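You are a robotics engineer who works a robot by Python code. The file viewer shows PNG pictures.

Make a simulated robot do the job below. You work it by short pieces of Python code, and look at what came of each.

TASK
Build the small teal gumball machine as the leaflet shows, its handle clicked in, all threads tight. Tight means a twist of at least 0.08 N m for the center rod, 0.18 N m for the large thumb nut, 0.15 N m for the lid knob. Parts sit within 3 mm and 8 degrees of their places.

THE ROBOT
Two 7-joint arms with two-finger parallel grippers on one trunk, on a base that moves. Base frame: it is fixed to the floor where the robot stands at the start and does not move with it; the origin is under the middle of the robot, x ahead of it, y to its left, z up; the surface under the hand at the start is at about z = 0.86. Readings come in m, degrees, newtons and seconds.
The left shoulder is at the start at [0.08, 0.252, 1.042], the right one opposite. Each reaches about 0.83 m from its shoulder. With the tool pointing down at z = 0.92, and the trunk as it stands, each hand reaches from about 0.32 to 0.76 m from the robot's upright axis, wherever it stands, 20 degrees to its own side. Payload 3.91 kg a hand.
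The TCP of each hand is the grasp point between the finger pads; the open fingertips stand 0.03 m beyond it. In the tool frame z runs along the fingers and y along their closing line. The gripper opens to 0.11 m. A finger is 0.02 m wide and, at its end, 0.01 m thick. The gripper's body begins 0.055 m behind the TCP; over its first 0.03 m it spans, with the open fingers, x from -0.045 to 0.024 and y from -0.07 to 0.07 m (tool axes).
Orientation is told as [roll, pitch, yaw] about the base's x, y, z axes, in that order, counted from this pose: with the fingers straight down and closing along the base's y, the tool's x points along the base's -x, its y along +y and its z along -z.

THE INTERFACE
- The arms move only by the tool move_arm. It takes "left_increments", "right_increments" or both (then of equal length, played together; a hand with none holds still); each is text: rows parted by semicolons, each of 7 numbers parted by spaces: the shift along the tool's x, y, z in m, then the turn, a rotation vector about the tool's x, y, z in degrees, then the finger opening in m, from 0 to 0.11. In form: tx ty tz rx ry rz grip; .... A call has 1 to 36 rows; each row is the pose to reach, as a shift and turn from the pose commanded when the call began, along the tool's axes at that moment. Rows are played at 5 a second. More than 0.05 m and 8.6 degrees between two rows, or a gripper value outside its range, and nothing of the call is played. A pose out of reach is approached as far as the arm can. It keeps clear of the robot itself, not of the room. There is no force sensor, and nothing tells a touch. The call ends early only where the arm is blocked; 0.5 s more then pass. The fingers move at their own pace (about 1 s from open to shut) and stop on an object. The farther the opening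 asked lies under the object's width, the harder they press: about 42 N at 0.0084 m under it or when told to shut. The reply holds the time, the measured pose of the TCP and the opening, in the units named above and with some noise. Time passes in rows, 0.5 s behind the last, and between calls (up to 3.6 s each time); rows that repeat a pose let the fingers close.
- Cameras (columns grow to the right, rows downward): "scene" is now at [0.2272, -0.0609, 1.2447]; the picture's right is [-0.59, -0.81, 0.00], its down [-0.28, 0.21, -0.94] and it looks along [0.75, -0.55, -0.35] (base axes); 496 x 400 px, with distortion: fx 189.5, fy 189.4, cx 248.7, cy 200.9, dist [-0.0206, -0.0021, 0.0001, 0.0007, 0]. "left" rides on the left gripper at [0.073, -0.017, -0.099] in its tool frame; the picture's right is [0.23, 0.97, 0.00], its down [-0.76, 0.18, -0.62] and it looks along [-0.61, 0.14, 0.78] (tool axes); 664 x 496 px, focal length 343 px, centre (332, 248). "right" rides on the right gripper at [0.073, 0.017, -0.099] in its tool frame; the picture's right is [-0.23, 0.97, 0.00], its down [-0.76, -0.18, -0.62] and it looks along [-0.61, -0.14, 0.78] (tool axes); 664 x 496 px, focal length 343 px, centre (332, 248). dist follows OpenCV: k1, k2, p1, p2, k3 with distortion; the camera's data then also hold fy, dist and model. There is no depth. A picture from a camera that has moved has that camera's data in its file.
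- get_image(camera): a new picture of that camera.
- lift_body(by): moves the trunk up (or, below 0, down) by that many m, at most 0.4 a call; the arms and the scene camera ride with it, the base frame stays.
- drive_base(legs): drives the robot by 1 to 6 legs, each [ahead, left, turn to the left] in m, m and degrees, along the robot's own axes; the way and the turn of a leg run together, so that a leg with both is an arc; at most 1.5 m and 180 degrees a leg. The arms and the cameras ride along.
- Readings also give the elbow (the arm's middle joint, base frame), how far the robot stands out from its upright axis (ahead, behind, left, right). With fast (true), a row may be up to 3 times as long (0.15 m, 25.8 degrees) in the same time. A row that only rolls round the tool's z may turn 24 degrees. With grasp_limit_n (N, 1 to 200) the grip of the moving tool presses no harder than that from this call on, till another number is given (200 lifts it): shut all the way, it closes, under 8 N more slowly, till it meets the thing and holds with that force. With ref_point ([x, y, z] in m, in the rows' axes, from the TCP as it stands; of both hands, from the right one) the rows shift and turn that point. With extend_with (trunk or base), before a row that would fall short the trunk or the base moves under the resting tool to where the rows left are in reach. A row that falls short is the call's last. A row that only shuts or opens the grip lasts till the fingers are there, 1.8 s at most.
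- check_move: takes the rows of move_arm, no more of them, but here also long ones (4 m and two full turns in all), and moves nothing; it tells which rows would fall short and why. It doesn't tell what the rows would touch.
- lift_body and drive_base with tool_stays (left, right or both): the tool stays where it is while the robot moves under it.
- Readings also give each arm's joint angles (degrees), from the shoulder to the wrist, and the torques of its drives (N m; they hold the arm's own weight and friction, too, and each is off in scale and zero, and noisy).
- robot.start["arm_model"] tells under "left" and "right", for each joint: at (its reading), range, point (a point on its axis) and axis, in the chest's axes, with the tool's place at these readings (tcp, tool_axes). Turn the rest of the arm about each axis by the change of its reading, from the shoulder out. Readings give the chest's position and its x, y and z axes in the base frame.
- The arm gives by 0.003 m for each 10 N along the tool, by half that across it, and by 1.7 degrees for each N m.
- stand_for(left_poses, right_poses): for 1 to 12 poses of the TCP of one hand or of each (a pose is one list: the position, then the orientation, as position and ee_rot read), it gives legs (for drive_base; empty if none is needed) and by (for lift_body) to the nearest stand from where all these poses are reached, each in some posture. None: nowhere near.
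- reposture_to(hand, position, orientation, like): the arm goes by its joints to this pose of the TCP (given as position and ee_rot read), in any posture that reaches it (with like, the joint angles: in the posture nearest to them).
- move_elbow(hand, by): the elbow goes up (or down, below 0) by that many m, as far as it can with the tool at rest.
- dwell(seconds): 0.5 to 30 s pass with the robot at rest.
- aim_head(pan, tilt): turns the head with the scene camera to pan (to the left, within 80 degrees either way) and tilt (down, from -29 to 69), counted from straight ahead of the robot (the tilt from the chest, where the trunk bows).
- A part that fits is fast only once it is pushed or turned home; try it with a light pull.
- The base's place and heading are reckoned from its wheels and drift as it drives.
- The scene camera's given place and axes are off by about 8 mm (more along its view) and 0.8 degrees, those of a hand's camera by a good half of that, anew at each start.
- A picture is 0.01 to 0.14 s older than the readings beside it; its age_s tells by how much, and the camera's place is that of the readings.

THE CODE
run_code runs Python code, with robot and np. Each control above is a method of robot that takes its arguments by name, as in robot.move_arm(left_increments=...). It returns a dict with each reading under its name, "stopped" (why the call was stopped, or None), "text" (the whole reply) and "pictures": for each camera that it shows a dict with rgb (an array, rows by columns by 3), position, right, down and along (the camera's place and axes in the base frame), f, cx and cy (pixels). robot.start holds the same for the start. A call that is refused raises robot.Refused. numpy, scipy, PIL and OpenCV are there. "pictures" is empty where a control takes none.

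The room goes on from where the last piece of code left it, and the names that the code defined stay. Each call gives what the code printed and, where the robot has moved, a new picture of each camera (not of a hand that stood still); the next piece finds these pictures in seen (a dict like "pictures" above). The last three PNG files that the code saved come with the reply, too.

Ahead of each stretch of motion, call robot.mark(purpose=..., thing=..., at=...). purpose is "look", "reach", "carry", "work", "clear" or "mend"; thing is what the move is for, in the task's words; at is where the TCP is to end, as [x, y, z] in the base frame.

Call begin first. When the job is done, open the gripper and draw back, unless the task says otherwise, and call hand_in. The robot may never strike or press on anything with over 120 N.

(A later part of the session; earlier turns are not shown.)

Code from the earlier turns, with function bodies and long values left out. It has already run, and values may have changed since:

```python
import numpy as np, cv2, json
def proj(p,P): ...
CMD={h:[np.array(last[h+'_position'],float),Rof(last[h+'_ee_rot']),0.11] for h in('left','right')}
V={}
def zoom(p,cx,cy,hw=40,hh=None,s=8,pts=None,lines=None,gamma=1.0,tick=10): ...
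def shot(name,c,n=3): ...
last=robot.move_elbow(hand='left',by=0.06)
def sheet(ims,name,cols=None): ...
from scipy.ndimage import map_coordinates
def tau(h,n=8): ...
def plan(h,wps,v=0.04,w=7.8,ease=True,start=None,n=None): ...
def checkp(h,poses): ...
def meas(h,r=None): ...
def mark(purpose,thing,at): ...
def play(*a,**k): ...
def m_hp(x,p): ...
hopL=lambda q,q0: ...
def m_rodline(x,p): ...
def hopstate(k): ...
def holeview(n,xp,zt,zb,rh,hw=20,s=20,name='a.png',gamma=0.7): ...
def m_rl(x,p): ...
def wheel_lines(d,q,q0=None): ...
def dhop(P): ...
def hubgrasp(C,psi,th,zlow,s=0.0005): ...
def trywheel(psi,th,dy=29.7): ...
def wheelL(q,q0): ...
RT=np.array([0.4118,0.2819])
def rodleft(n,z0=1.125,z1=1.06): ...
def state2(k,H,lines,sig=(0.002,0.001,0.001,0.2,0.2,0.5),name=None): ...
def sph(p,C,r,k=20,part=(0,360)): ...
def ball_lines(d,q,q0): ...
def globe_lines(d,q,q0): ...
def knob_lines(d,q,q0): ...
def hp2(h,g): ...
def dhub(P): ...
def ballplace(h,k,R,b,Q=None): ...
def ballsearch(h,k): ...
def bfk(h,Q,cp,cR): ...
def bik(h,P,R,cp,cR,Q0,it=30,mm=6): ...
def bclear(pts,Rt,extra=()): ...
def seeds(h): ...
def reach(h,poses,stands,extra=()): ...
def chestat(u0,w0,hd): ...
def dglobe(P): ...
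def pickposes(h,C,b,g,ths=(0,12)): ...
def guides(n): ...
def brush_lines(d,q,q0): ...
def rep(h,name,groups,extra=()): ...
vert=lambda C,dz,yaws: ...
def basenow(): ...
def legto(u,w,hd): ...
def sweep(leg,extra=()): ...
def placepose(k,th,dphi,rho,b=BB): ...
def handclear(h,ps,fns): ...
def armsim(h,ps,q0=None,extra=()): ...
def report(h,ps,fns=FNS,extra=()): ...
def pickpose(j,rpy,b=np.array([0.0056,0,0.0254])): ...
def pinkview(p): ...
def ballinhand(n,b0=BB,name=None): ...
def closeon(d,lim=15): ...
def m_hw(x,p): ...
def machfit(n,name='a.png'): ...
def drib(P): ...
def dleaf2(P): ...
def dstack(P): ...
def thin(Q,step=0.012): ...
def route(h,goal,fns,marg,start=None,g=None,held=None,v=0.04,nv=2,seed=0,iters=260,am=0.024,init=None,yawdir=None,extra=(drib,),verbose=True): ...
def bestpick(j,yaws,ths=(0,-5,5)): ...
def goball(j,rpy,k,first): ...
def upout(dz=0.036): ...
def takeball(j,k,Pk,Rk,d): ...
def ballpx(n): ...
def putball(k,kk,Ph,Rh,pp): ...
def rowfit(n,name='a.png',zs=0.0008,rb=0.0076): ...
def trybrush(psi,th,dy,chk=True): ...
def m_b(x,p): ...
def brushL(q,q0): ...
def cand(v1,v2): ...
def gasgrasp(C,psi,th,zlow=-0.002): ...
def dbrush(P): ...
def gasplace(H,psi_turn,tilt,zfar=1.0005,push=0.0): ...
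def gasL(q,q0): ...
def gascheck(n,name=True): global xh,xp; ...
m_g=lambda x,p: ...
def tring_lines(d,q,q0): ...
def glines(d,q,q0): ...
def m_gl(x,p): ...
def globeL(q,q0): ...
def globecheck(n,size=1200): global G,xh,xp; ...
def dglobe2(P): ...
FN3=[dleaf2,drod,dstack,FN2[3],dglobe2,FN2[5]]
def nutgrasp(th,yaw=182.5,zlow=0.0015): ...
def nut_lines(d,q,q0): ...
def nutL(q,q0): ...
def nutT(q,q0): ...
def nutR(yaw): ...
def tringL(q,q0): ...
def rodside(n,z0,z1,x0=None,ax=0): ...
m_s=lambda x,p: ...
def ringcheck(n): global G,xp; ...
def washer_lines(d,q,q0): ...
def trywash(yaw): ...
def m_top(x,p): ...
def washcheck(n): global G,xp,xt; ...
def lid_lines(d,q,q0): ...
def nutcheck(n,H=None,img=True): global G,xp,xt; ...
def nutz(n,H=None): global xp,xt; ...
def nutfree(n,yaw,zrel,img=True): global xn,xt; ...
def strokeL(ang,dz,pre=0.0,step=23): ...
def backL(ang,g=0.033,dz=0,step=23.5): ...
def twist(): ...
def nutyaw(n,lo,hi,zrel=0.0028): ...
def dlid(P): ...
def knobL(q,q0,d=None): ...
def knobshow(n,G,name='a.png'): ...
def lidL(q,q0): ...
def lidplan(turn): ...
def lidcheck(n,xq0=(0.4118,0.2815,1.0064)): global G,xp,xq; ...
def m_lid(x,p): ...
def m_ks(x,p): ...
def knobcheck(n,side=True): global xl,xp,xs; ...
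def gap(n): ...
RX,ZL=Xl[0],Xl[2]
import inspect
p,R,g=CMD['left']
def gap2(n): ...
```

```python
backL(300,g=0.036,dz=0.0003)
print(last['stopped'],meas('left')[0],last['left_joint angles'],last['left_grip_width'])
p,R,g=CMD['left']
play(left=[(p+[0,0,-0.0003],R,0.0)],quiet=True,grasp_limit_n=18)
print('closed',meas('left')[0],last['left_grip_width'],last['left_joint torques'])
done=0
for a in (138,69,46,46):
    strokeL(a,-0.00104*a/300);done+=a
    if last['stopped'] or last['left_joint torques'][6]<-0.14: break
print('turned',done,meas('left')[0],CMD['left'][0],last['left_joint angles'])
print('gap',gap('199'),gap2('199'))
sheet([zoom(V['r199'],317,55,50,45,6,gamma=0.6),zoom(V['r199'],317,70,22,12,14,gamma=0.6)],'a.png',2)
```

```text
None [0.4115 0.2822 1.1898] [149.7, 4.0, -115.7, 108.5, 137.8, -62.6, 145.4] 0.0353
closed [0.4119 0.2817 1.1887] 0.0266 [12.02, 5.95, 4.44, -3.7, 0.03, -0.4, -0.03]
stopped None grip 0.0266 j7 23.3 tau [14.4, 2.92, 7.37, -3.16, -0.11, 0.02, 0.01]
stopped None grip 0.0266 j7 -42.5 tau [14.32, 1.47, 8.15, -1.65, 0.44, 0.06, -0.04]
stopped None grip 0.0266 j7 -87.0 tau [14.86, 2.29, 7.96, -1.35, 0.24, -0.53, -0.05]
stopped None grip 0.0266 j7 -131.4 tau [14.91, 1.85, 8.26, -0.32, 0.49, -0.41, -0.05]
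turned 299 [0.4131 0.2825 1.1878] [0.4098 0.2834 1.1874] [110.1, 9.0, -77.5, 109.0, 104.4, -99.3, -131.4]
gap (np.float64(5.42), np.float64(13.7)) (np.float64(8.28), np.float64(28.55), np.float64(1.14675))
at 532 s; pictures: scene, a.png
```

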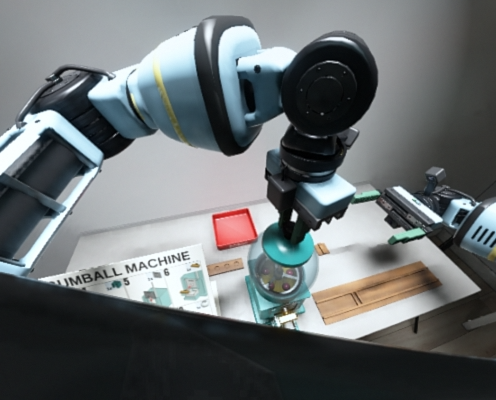

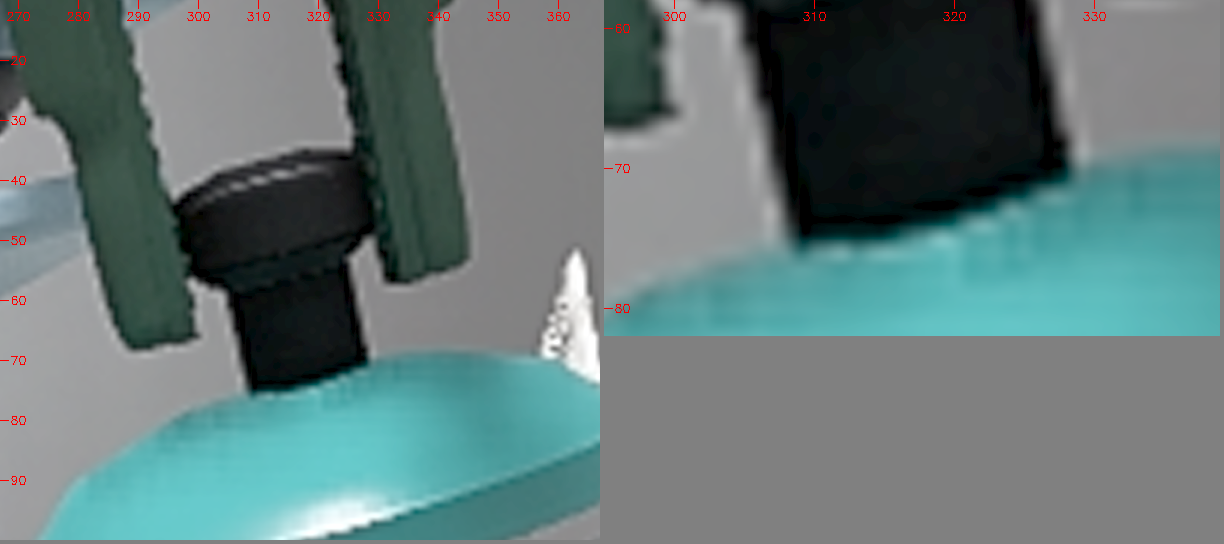

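```python
print(last["left joints allow a turn about the tool's z of"])
backL(235,g=0.036,dz=0.0)
print(last['stopped'],meas('left')[0],last['left_joint angles'],last['left_grip_width'],last['left_joint torques'])
p,R,g=CMD['left']
play(left=[(p,R,0.0)],quiet=True,grasp_limit_n=25)
print('closed',meas('left')[0],last['left_grip_width'],last['left_joint torques'])
done=0
for a in (40,)*6:
    strokeL(a,-0.00104*a/300,step=20);done+=a
    if last['stopped'] or last['left_joint torques'][6]<-0.12: break
print('turned',done,meas('left')[0],CMD['left'][0],last['left_joint angles'])
gap('200');print(gap2('200'))
shot('l200','left',3)
sheet([zoom(V['r200'],317,55,50,45,6,gamma=0.6),zoom(V['r200'],317,70,22,12,14,gamma=0.6)],'a.png',2)
```

```text
[40.0, -330.0]
None [0.4133 0.2824 1.187 ] [138.7, 8.4, -104.1, 109.1, 125.1, -72.6, 91.4] 0.0353 [12.89, 4.42, 6.53, -3.88, 0.02, -0.08, -0.04]
closed [0.4132 0.282  1.187 ] 0.0263 [13.84, 4.42, 6.66, -2.32, 0.4, -0.22, 0.06]
stopped None grip 0.0263 j7 55.6 tau [13.75, 2.67, 7.37, -2.23, 0.47, 0.09, 0.06]
stopped None grip 0.0263 j7 17.6 tau [13.79, 3.03, 7.51, -2.57, 0.16, -0.08, -0.04]
stopped None grip 0.0263 j7 -19.9 tau [14.9, 1.9, 8.78, -2.28, 0.5, -0.1, 0.0]
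stopped None grip 0.0263 j7 -58.2 tau [16.76, 3.01, 9.63, -1.36, 0.37, -0.21, 0.07]
stopped None grip 0.0263 j7 -97.6 tau [17.25, 1.25, 10.48, -1.13, 0.41, 0.08, -0.02]
stopped None grip 0.0263 j7 -136.2 tau [16.93, 1.22, 10.47, -1.87, -0.14, -0.09, -0.11]
turned 240 [0.4125 0.2831 1.1852] [0.4098 0.2834 1.1866] [109.6, 8.7, -77.5, 108.8, 104.3, -99.7, -136.2]
(np.float64(0.91), np.float64(27.84), np.float64(1.14781))
at 543 s; pictures: scene, left, a.png
```

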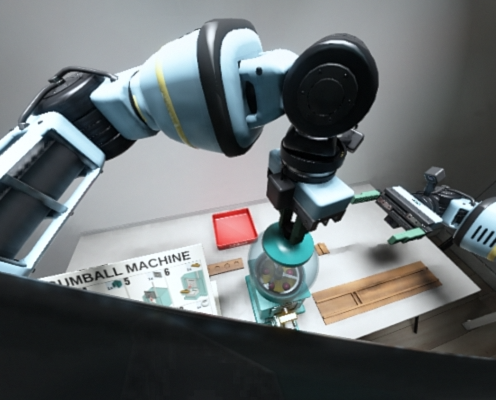

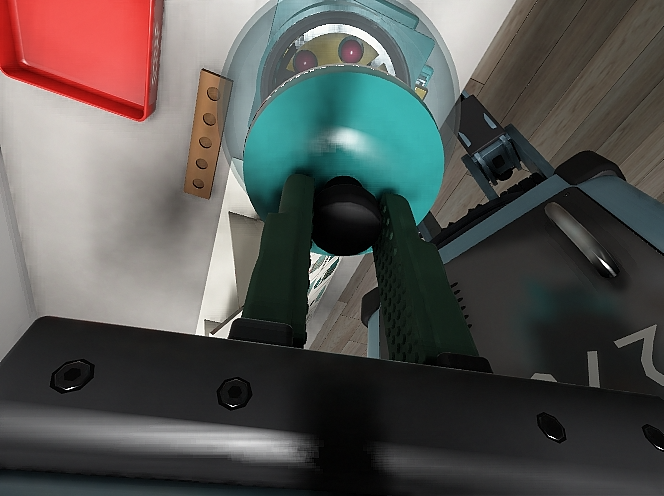

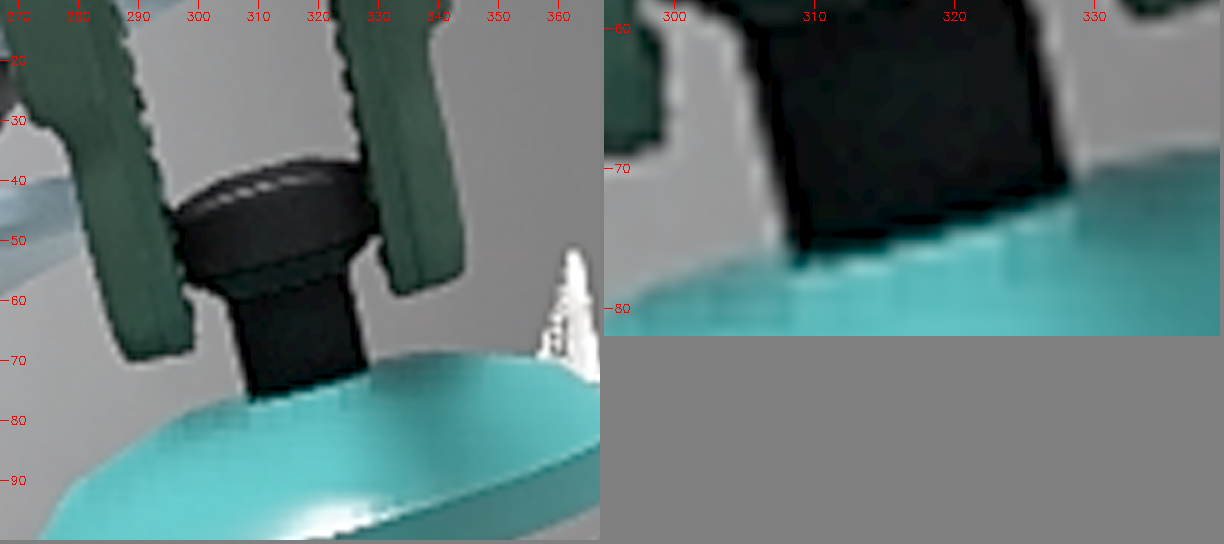

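```python
backL(188,g=0.036,dz=-0.0003)
print(last['stopped'],meas('left')[0],last['left_joint angles'],last['left_grip_width'],last['left_joint torques'])
p,R,g=CMD['left']
play(left=[(p,R,0.0)],quiet=True,grasp_limit_n=60)
print('closed',meas('left')[0],last['left_grip_width'],last['left_joint torques'])
done=0
for i in range(6):
    strokeL(15,-0.00005,pre=-0.001 if i==0 else 0,step=7.5);done+=15
    if last['stopped'] or last['left_joint torques'][6]<-0.24: break
print('turned',done,meas('left')[0],CMD['left'][0],last['left_joint angles'])
gap('201');print(gap2('201'))
shot('l201','left',3)
sheet([zoom(V['r201'],317,55,50,45,6,gamma=0.6),zoom(V['r201'],317,70,22,12,14,gamma=0.6)],'a.png',2)
```

```text
None [0.4118 0.2829 1.1863] [129.1, 9.7, -96.0, 108.9, 117.6, -80.4, 44.4] 0.0365 [14.02, 2.93, 7.28, -2.71, -0.02, 0.02, 0.03]
closed [0.4131 0.2824 1.1852] 0.026 [14.09, 2.88, 7.6, -2.42, 0.29, 0.2, -0.1]
stopped None grip 0.0259 j7 30.5 tau [12.92, 2.03, 7.33, -1.54, 0.43, 0.05, -0.13]
stopped None grip 0.0259 j7 16.7 tau [13.49, 2.61, 7.23, -1.91, -0.01, -0.02, -0.17]
stopped None grip 0.0259 j7 2.3 tau [13.39, 2.42, 7.17, -2.04, -0.11, -0.01, -0.23]
stopped None grip 0.0259 j7 -11.8 tau [13.68, 1.64, 7.51, -1.55, -0.13, -0.05, -0.24]
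stopped None grip 0.0259 j7 -26.2 tau [13.51, 1.15, 7.25, -1.41, 0.01, -0.07, -0.31]
turned 75 [0.4135 0.2822 1.1851] [0.4098 0.2834 1.185 ] [120.0, 10.1, -87.6, 108.8, 111.1, -89.0, -26.2]
(np.float64(0.99), np.float64(35.89), np.float64(1.14751))
at 551 s; pictures: scene, left, a.png
```

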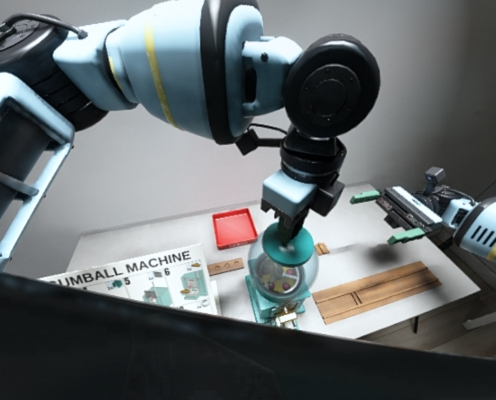

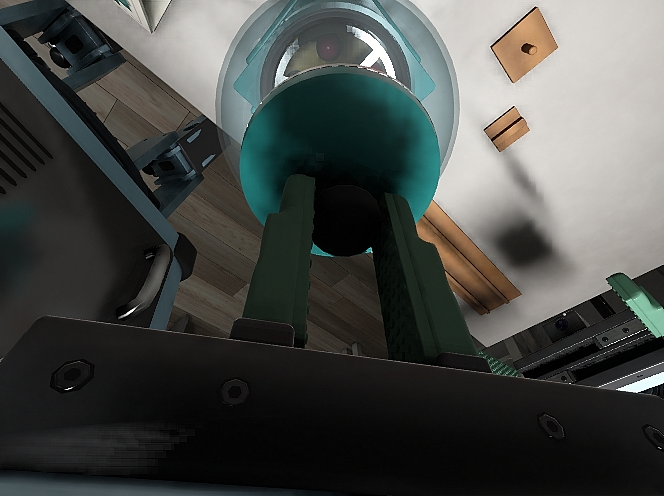

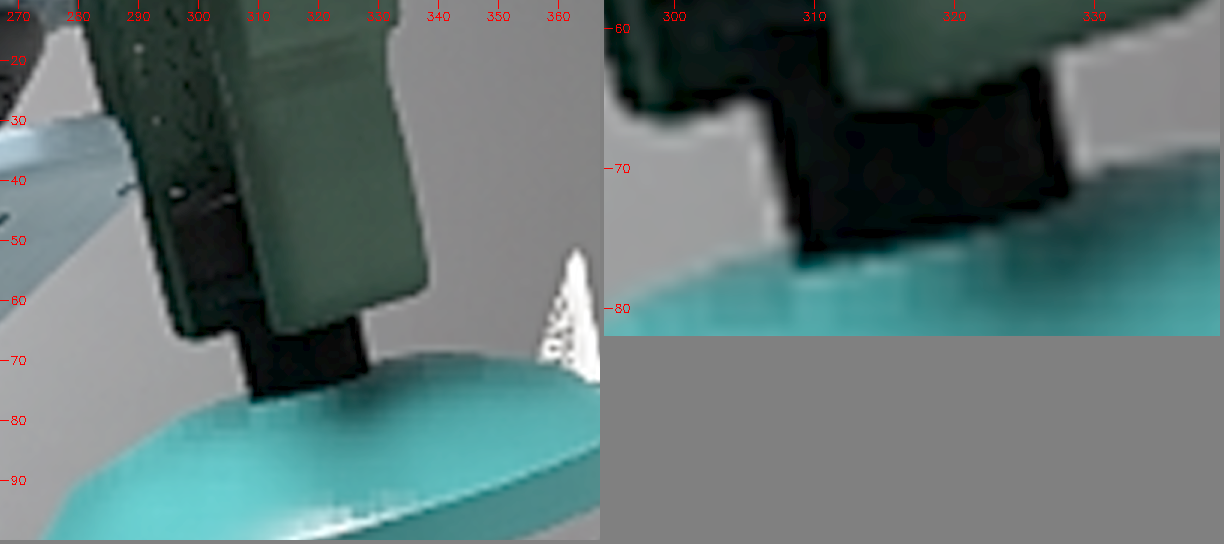

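```python
t=tau('left',4)
print([k for k in V if k.startswith('s')][-6:])
shot('s202','scene',4)
ks=[k for k in V if k.startswith('s')][-2:]
sheet([zoom(V[k],283,285,55,55,5,gamma=0.8) for k in ks],'a.png',2)
```

```text
left tau mean [13.505  1.595  7.045 -1.547  0.095  0.002 -0.22 ] se [0.069 0.132 0.065 0.063 0.025 0.022 0.033] j7 [-0.31 -0.25 -0.18 -0.14]
['s0', 's1', 's2', 's78', 's111', 's130']
at 552 s; pictures: scene, a.png
```

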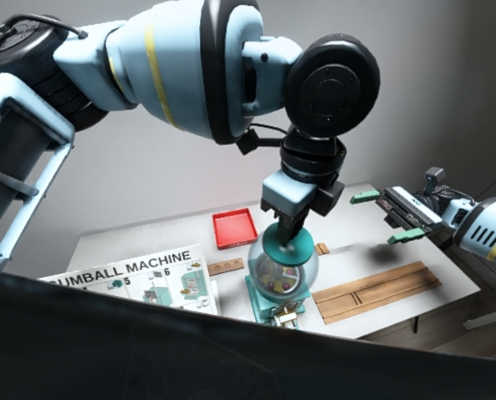

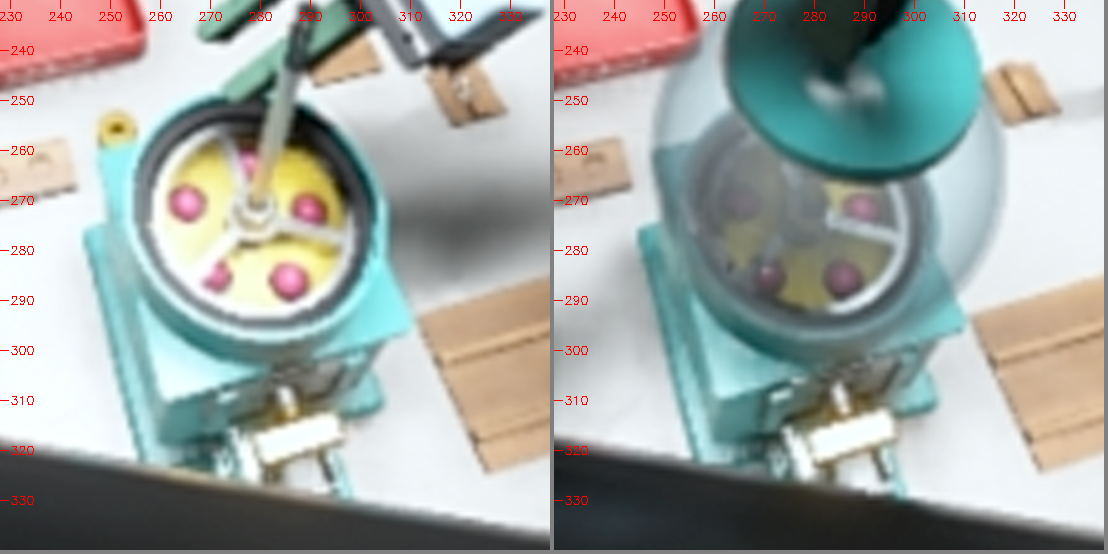

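```python
T=[]
for i in range(3):
    strokeL(15,-0.00005,step=7.5);T.append(last['left_joint torques'][6])
    if last['stopped'] or T[-1]<-0.33: break
t=tau('left',3)
shot('s203','scene',4);shot('l203','left',3);gap('203')
sheet([zoom(V[k],283,285,55,55,5,gamma=0.8) for k in ('s202','s203')]+[zoom(V['r203'],317,55,50,45,6,gamma=0.6)],'a.png',3)
```

```text
stopped None grip 0.0259 j7 -40.6 tau [13.4, 0.23, 7.54, -0.51, 0.38, 0.08, -0.31]
stopped None grip 0.0259 j7 -55.2 tau [13.76, 1.08, 7.41, -1.58, -0.01, -0.16, -0.33]
stopped None grip 0.0259 j7 -69.4 tau [13.98, 0.41, 7.58, -0.78, 0.32, 0.01, -0.4]
left tau mean [13.867  0.6    7.43  -0.62   0.397  0.063 -0.313] se [0.052 0.107 0.063 0.066 0.031 0.026 0.037] j7 [-0.4  -0.29 -0.25]
at 555 s; pictures: scene, left, a.png
```

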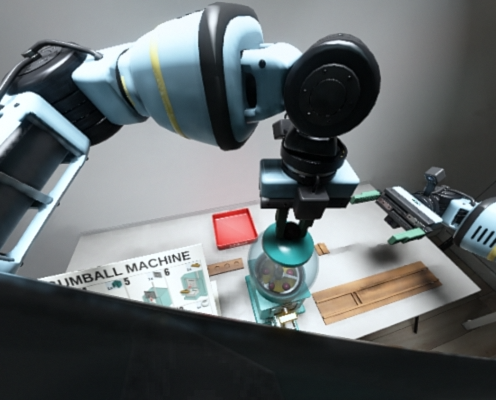

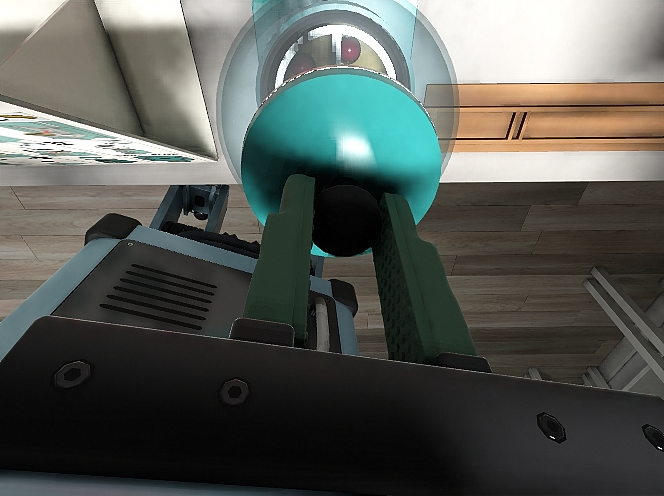

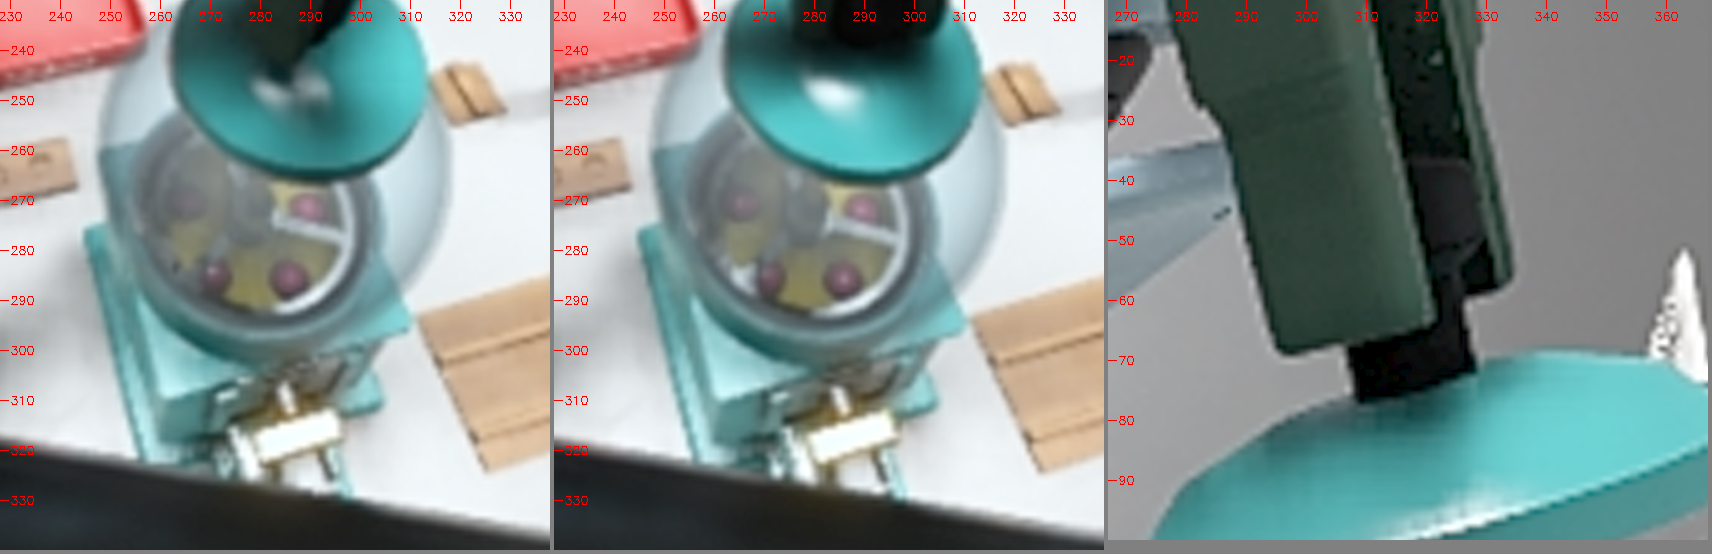

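```python
p,R,g=CMD['left']
PB=np.array([0.50,0.40,1.27])
psF=[(p,R,0.05)]+plan('left',[(p+[0,0,0.04],R,0.06,0.025),(p+[0.02,0.025,0.068],R,0.07),(PB,R,0.08)],v=0.04,start=(p,R,0.05))
print(len(psF))
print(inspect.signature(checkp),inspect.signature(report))
try: print(checkp('left',psF))
except Exception as e: print('e',e)
try: report('left',psF,FN3,(drib,dglobe2))
except Exception as e: print('e',e)
```

```text
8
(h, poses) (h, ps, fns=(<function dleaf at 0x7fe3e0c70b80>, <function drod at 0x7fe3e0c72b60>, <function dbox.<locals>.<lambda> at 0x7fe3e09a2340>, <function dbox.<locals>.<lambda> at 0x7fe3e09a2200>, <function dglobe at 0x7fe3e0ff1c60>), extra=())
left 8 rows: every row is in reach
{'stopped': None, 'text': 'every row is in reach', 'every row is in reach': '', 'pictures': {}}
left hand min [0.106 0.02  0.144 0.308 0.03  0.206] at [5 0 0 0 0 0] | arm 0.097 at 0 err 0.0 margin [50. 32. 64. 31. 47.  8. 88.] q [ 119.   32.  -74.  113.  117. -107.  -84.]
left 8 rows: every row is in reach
at 555 s; pictures: scene
```

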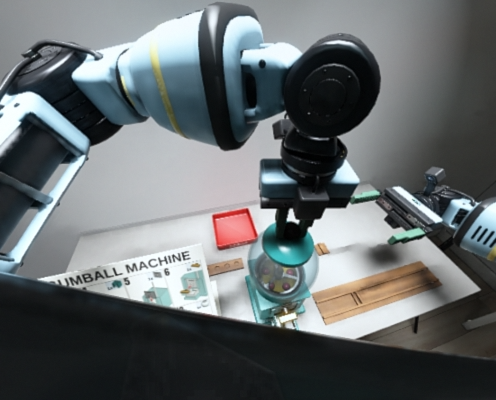

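```python
mark('clear','black knob',PB)
play(left=psF,quiet=True)
print(last['stopped'],meas('left')[0],last['left_grip_width'],meas('right')[0],last['right_grip_width'])
shot('s204','scene',5);shot('l204','left',5);shot('r204','right',5)
from PIL import Image
def up(k,box,s):
    im=Image.fromarray(np.clip(V[k]['rgb'],0,255).astype(np.uint8)).crop(box);return im.resize((im.width*s,im.height*s),Image.BICUBIC)
up('r204',(0,0,664,496),2).save('a.png')
up('l204',(0,0,664,496),2).save('b.png')
up('s204',(180,170,460,350),4).save('c.png')
```

```text
None [0.502  0.3996 1.2705] 0.0799 [0.4212 0.0604 1.1179] 0.1006
at 558 s; pictures: scene, left, a.png, b.png, c.png
```

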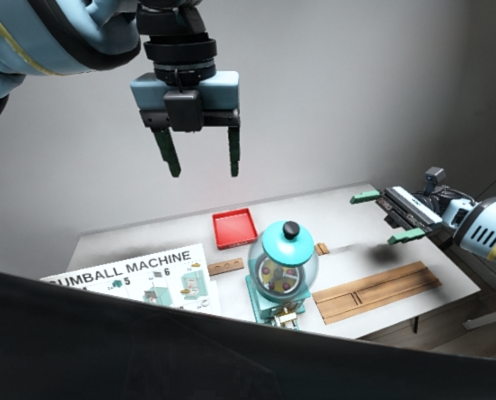

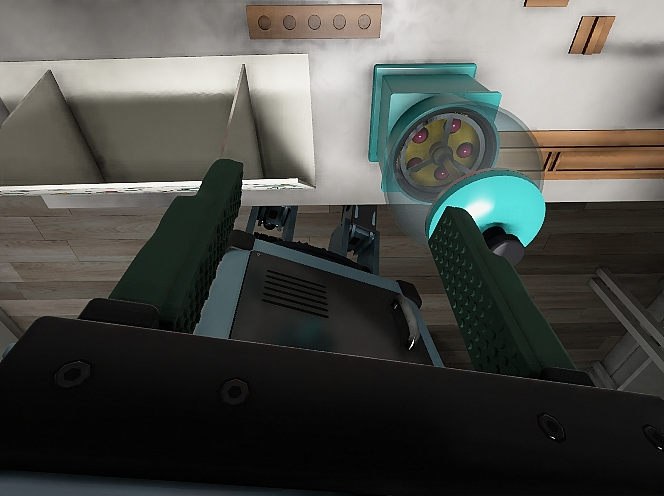

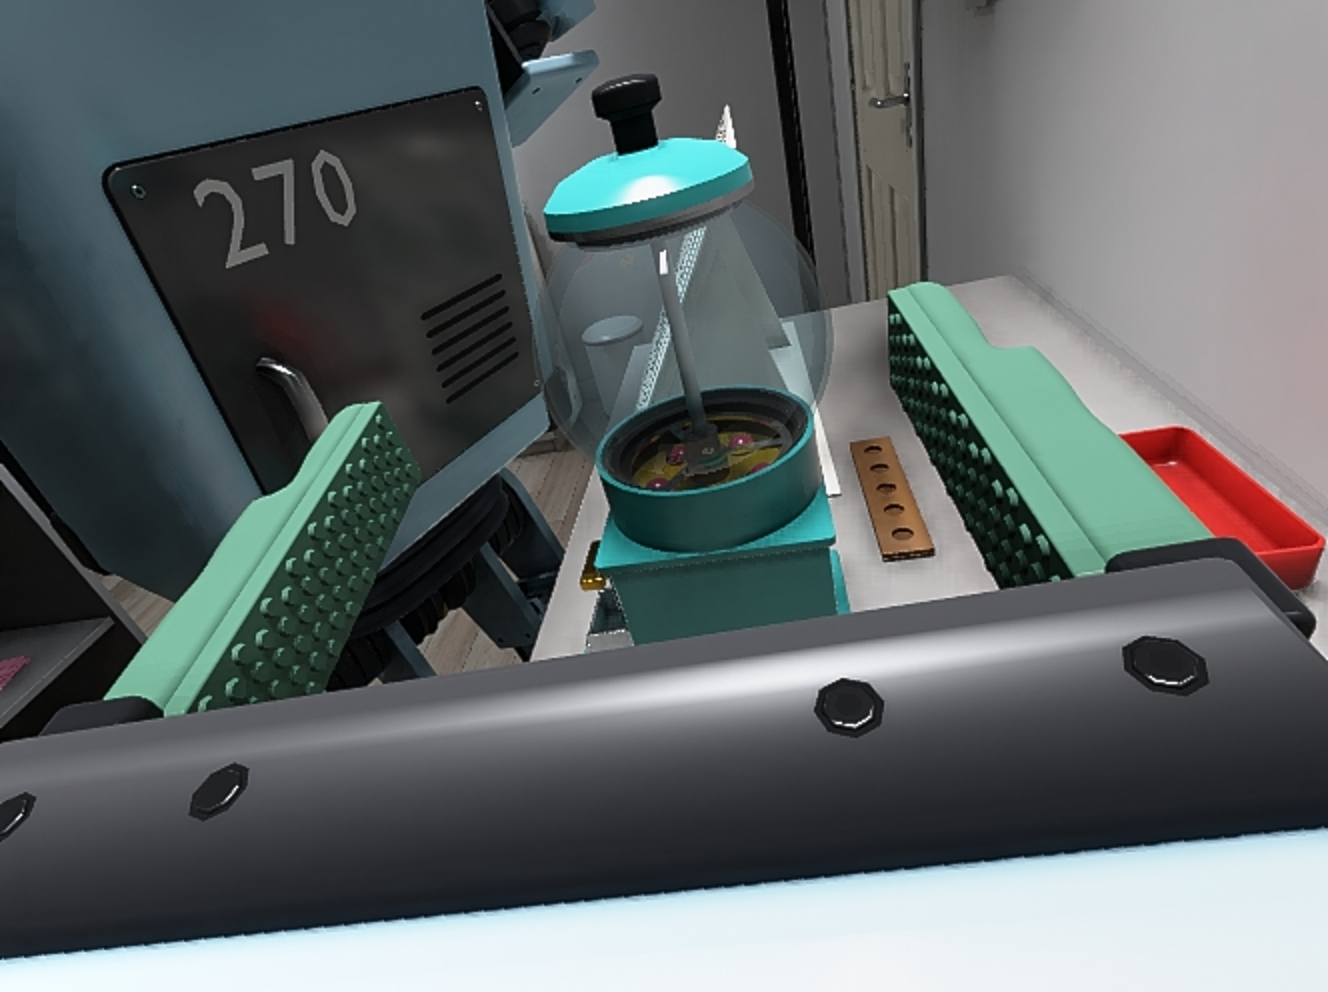

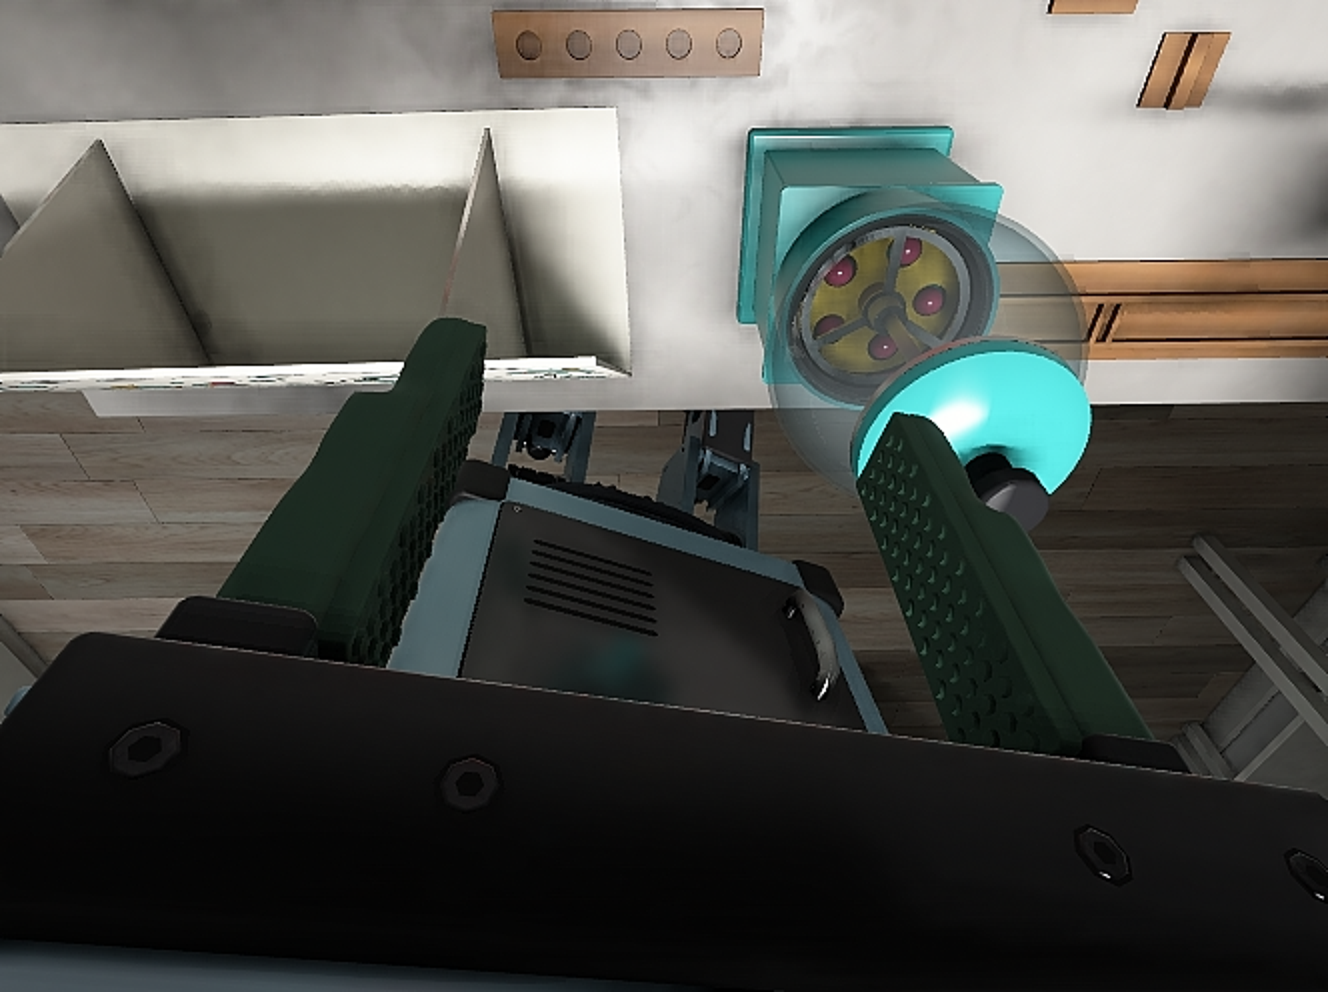

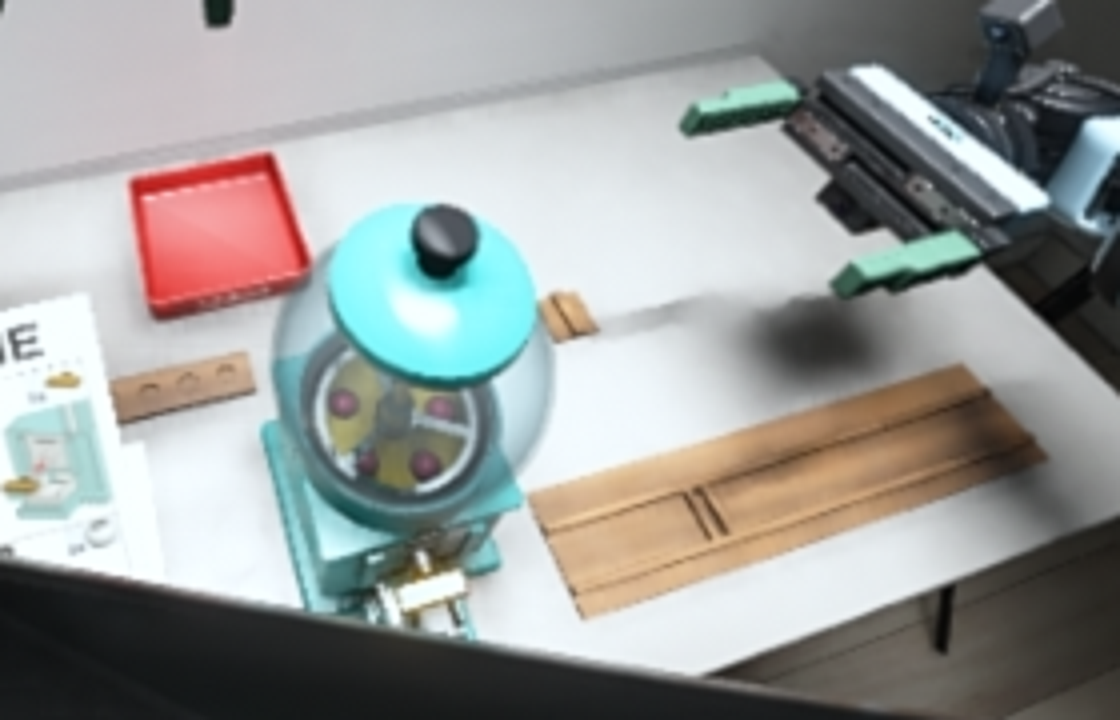

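```python
import glob,os
fs=sorted(glob.glob('*.png'),key=os.path.getmtime);print(fs[:60]);print(list(V.keys())[:30]);print(os.getcwd())
up('s0',(0,0,496,400),3).save('a.png')
```

```text
['r.png', 't_left.png', 't_right.png', 't_scene.png', 'l2.png', 'l.png', 'l1.png', 's.png', 'a.png', 'b.png', 'c.png']
['l0', 'r0', 's0', 'l1', 'r1', 'l2', 'pl', 'pr', 'L1', 'L2', 'L3', 'l3', 'r2', 'r3', 'l4', 'r4', 'l5', 'r5', 'r6', 'l6', 'r7', 'l7', 'r8', 'l8', 'r9', 'l9', 'r10', 'l10', 'r11', 'l11']
/workdir/runs/start0
at 558 s; pictures: a.png
```

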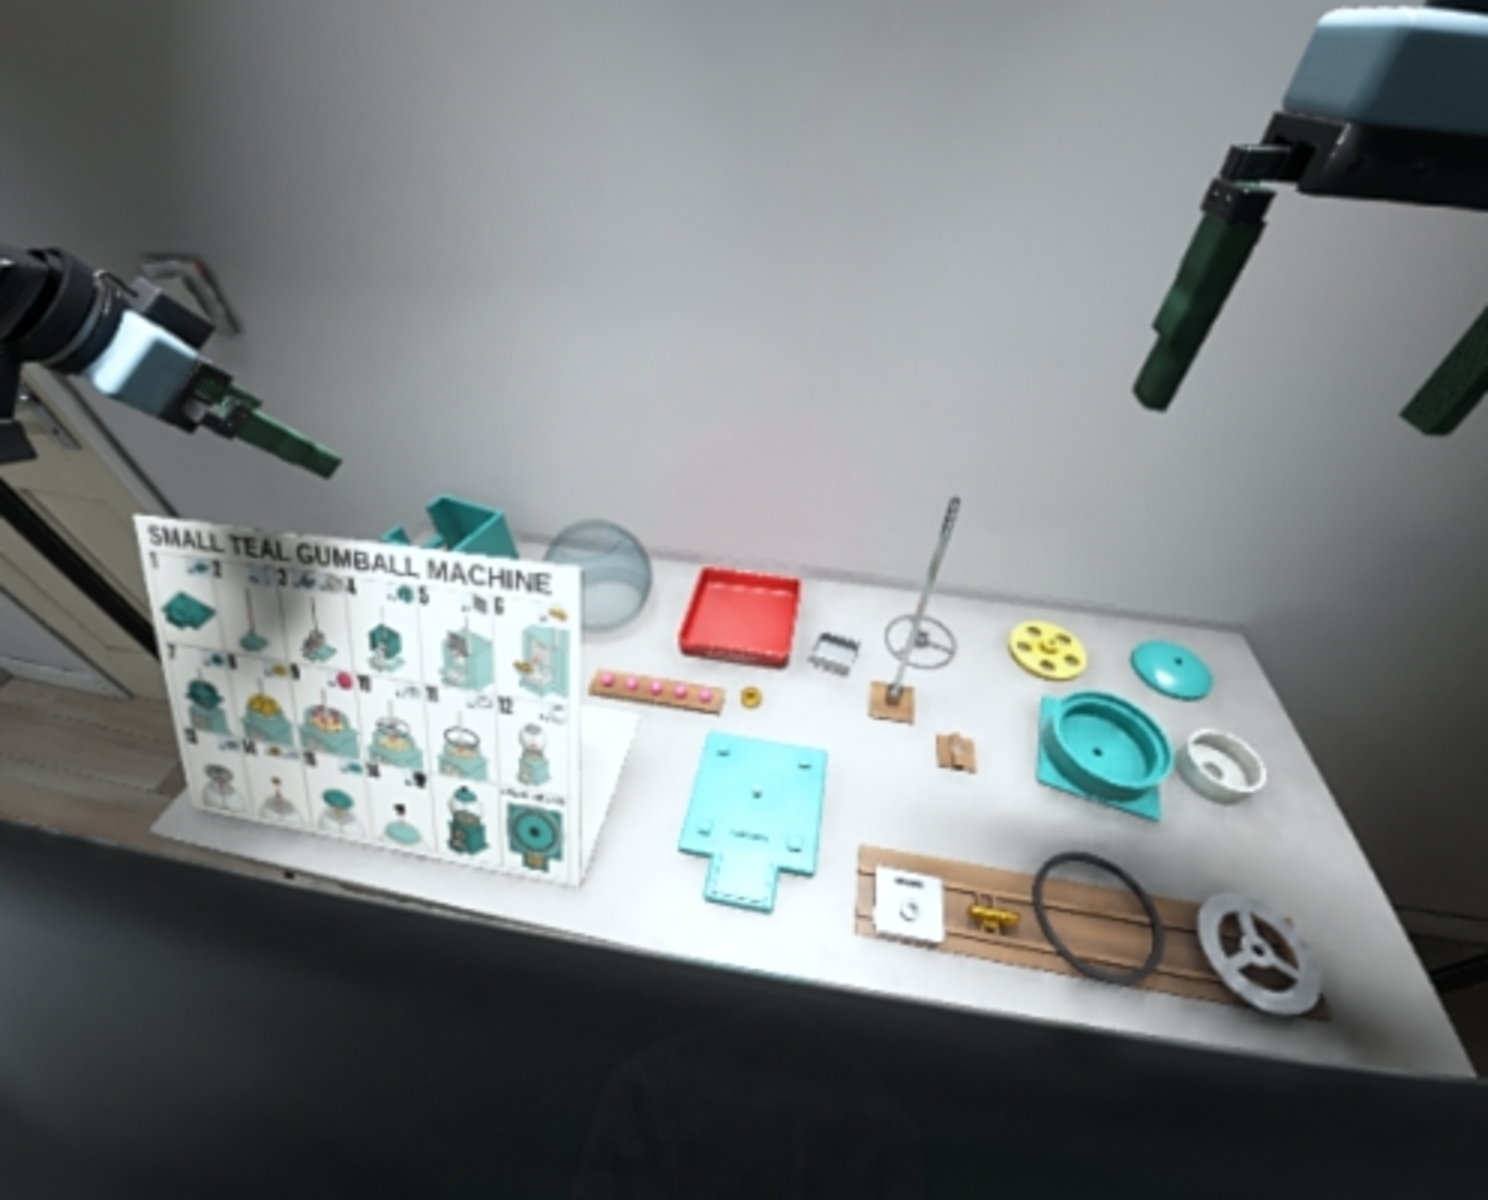

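Request:
hand_in()

```text
Handed in.
```

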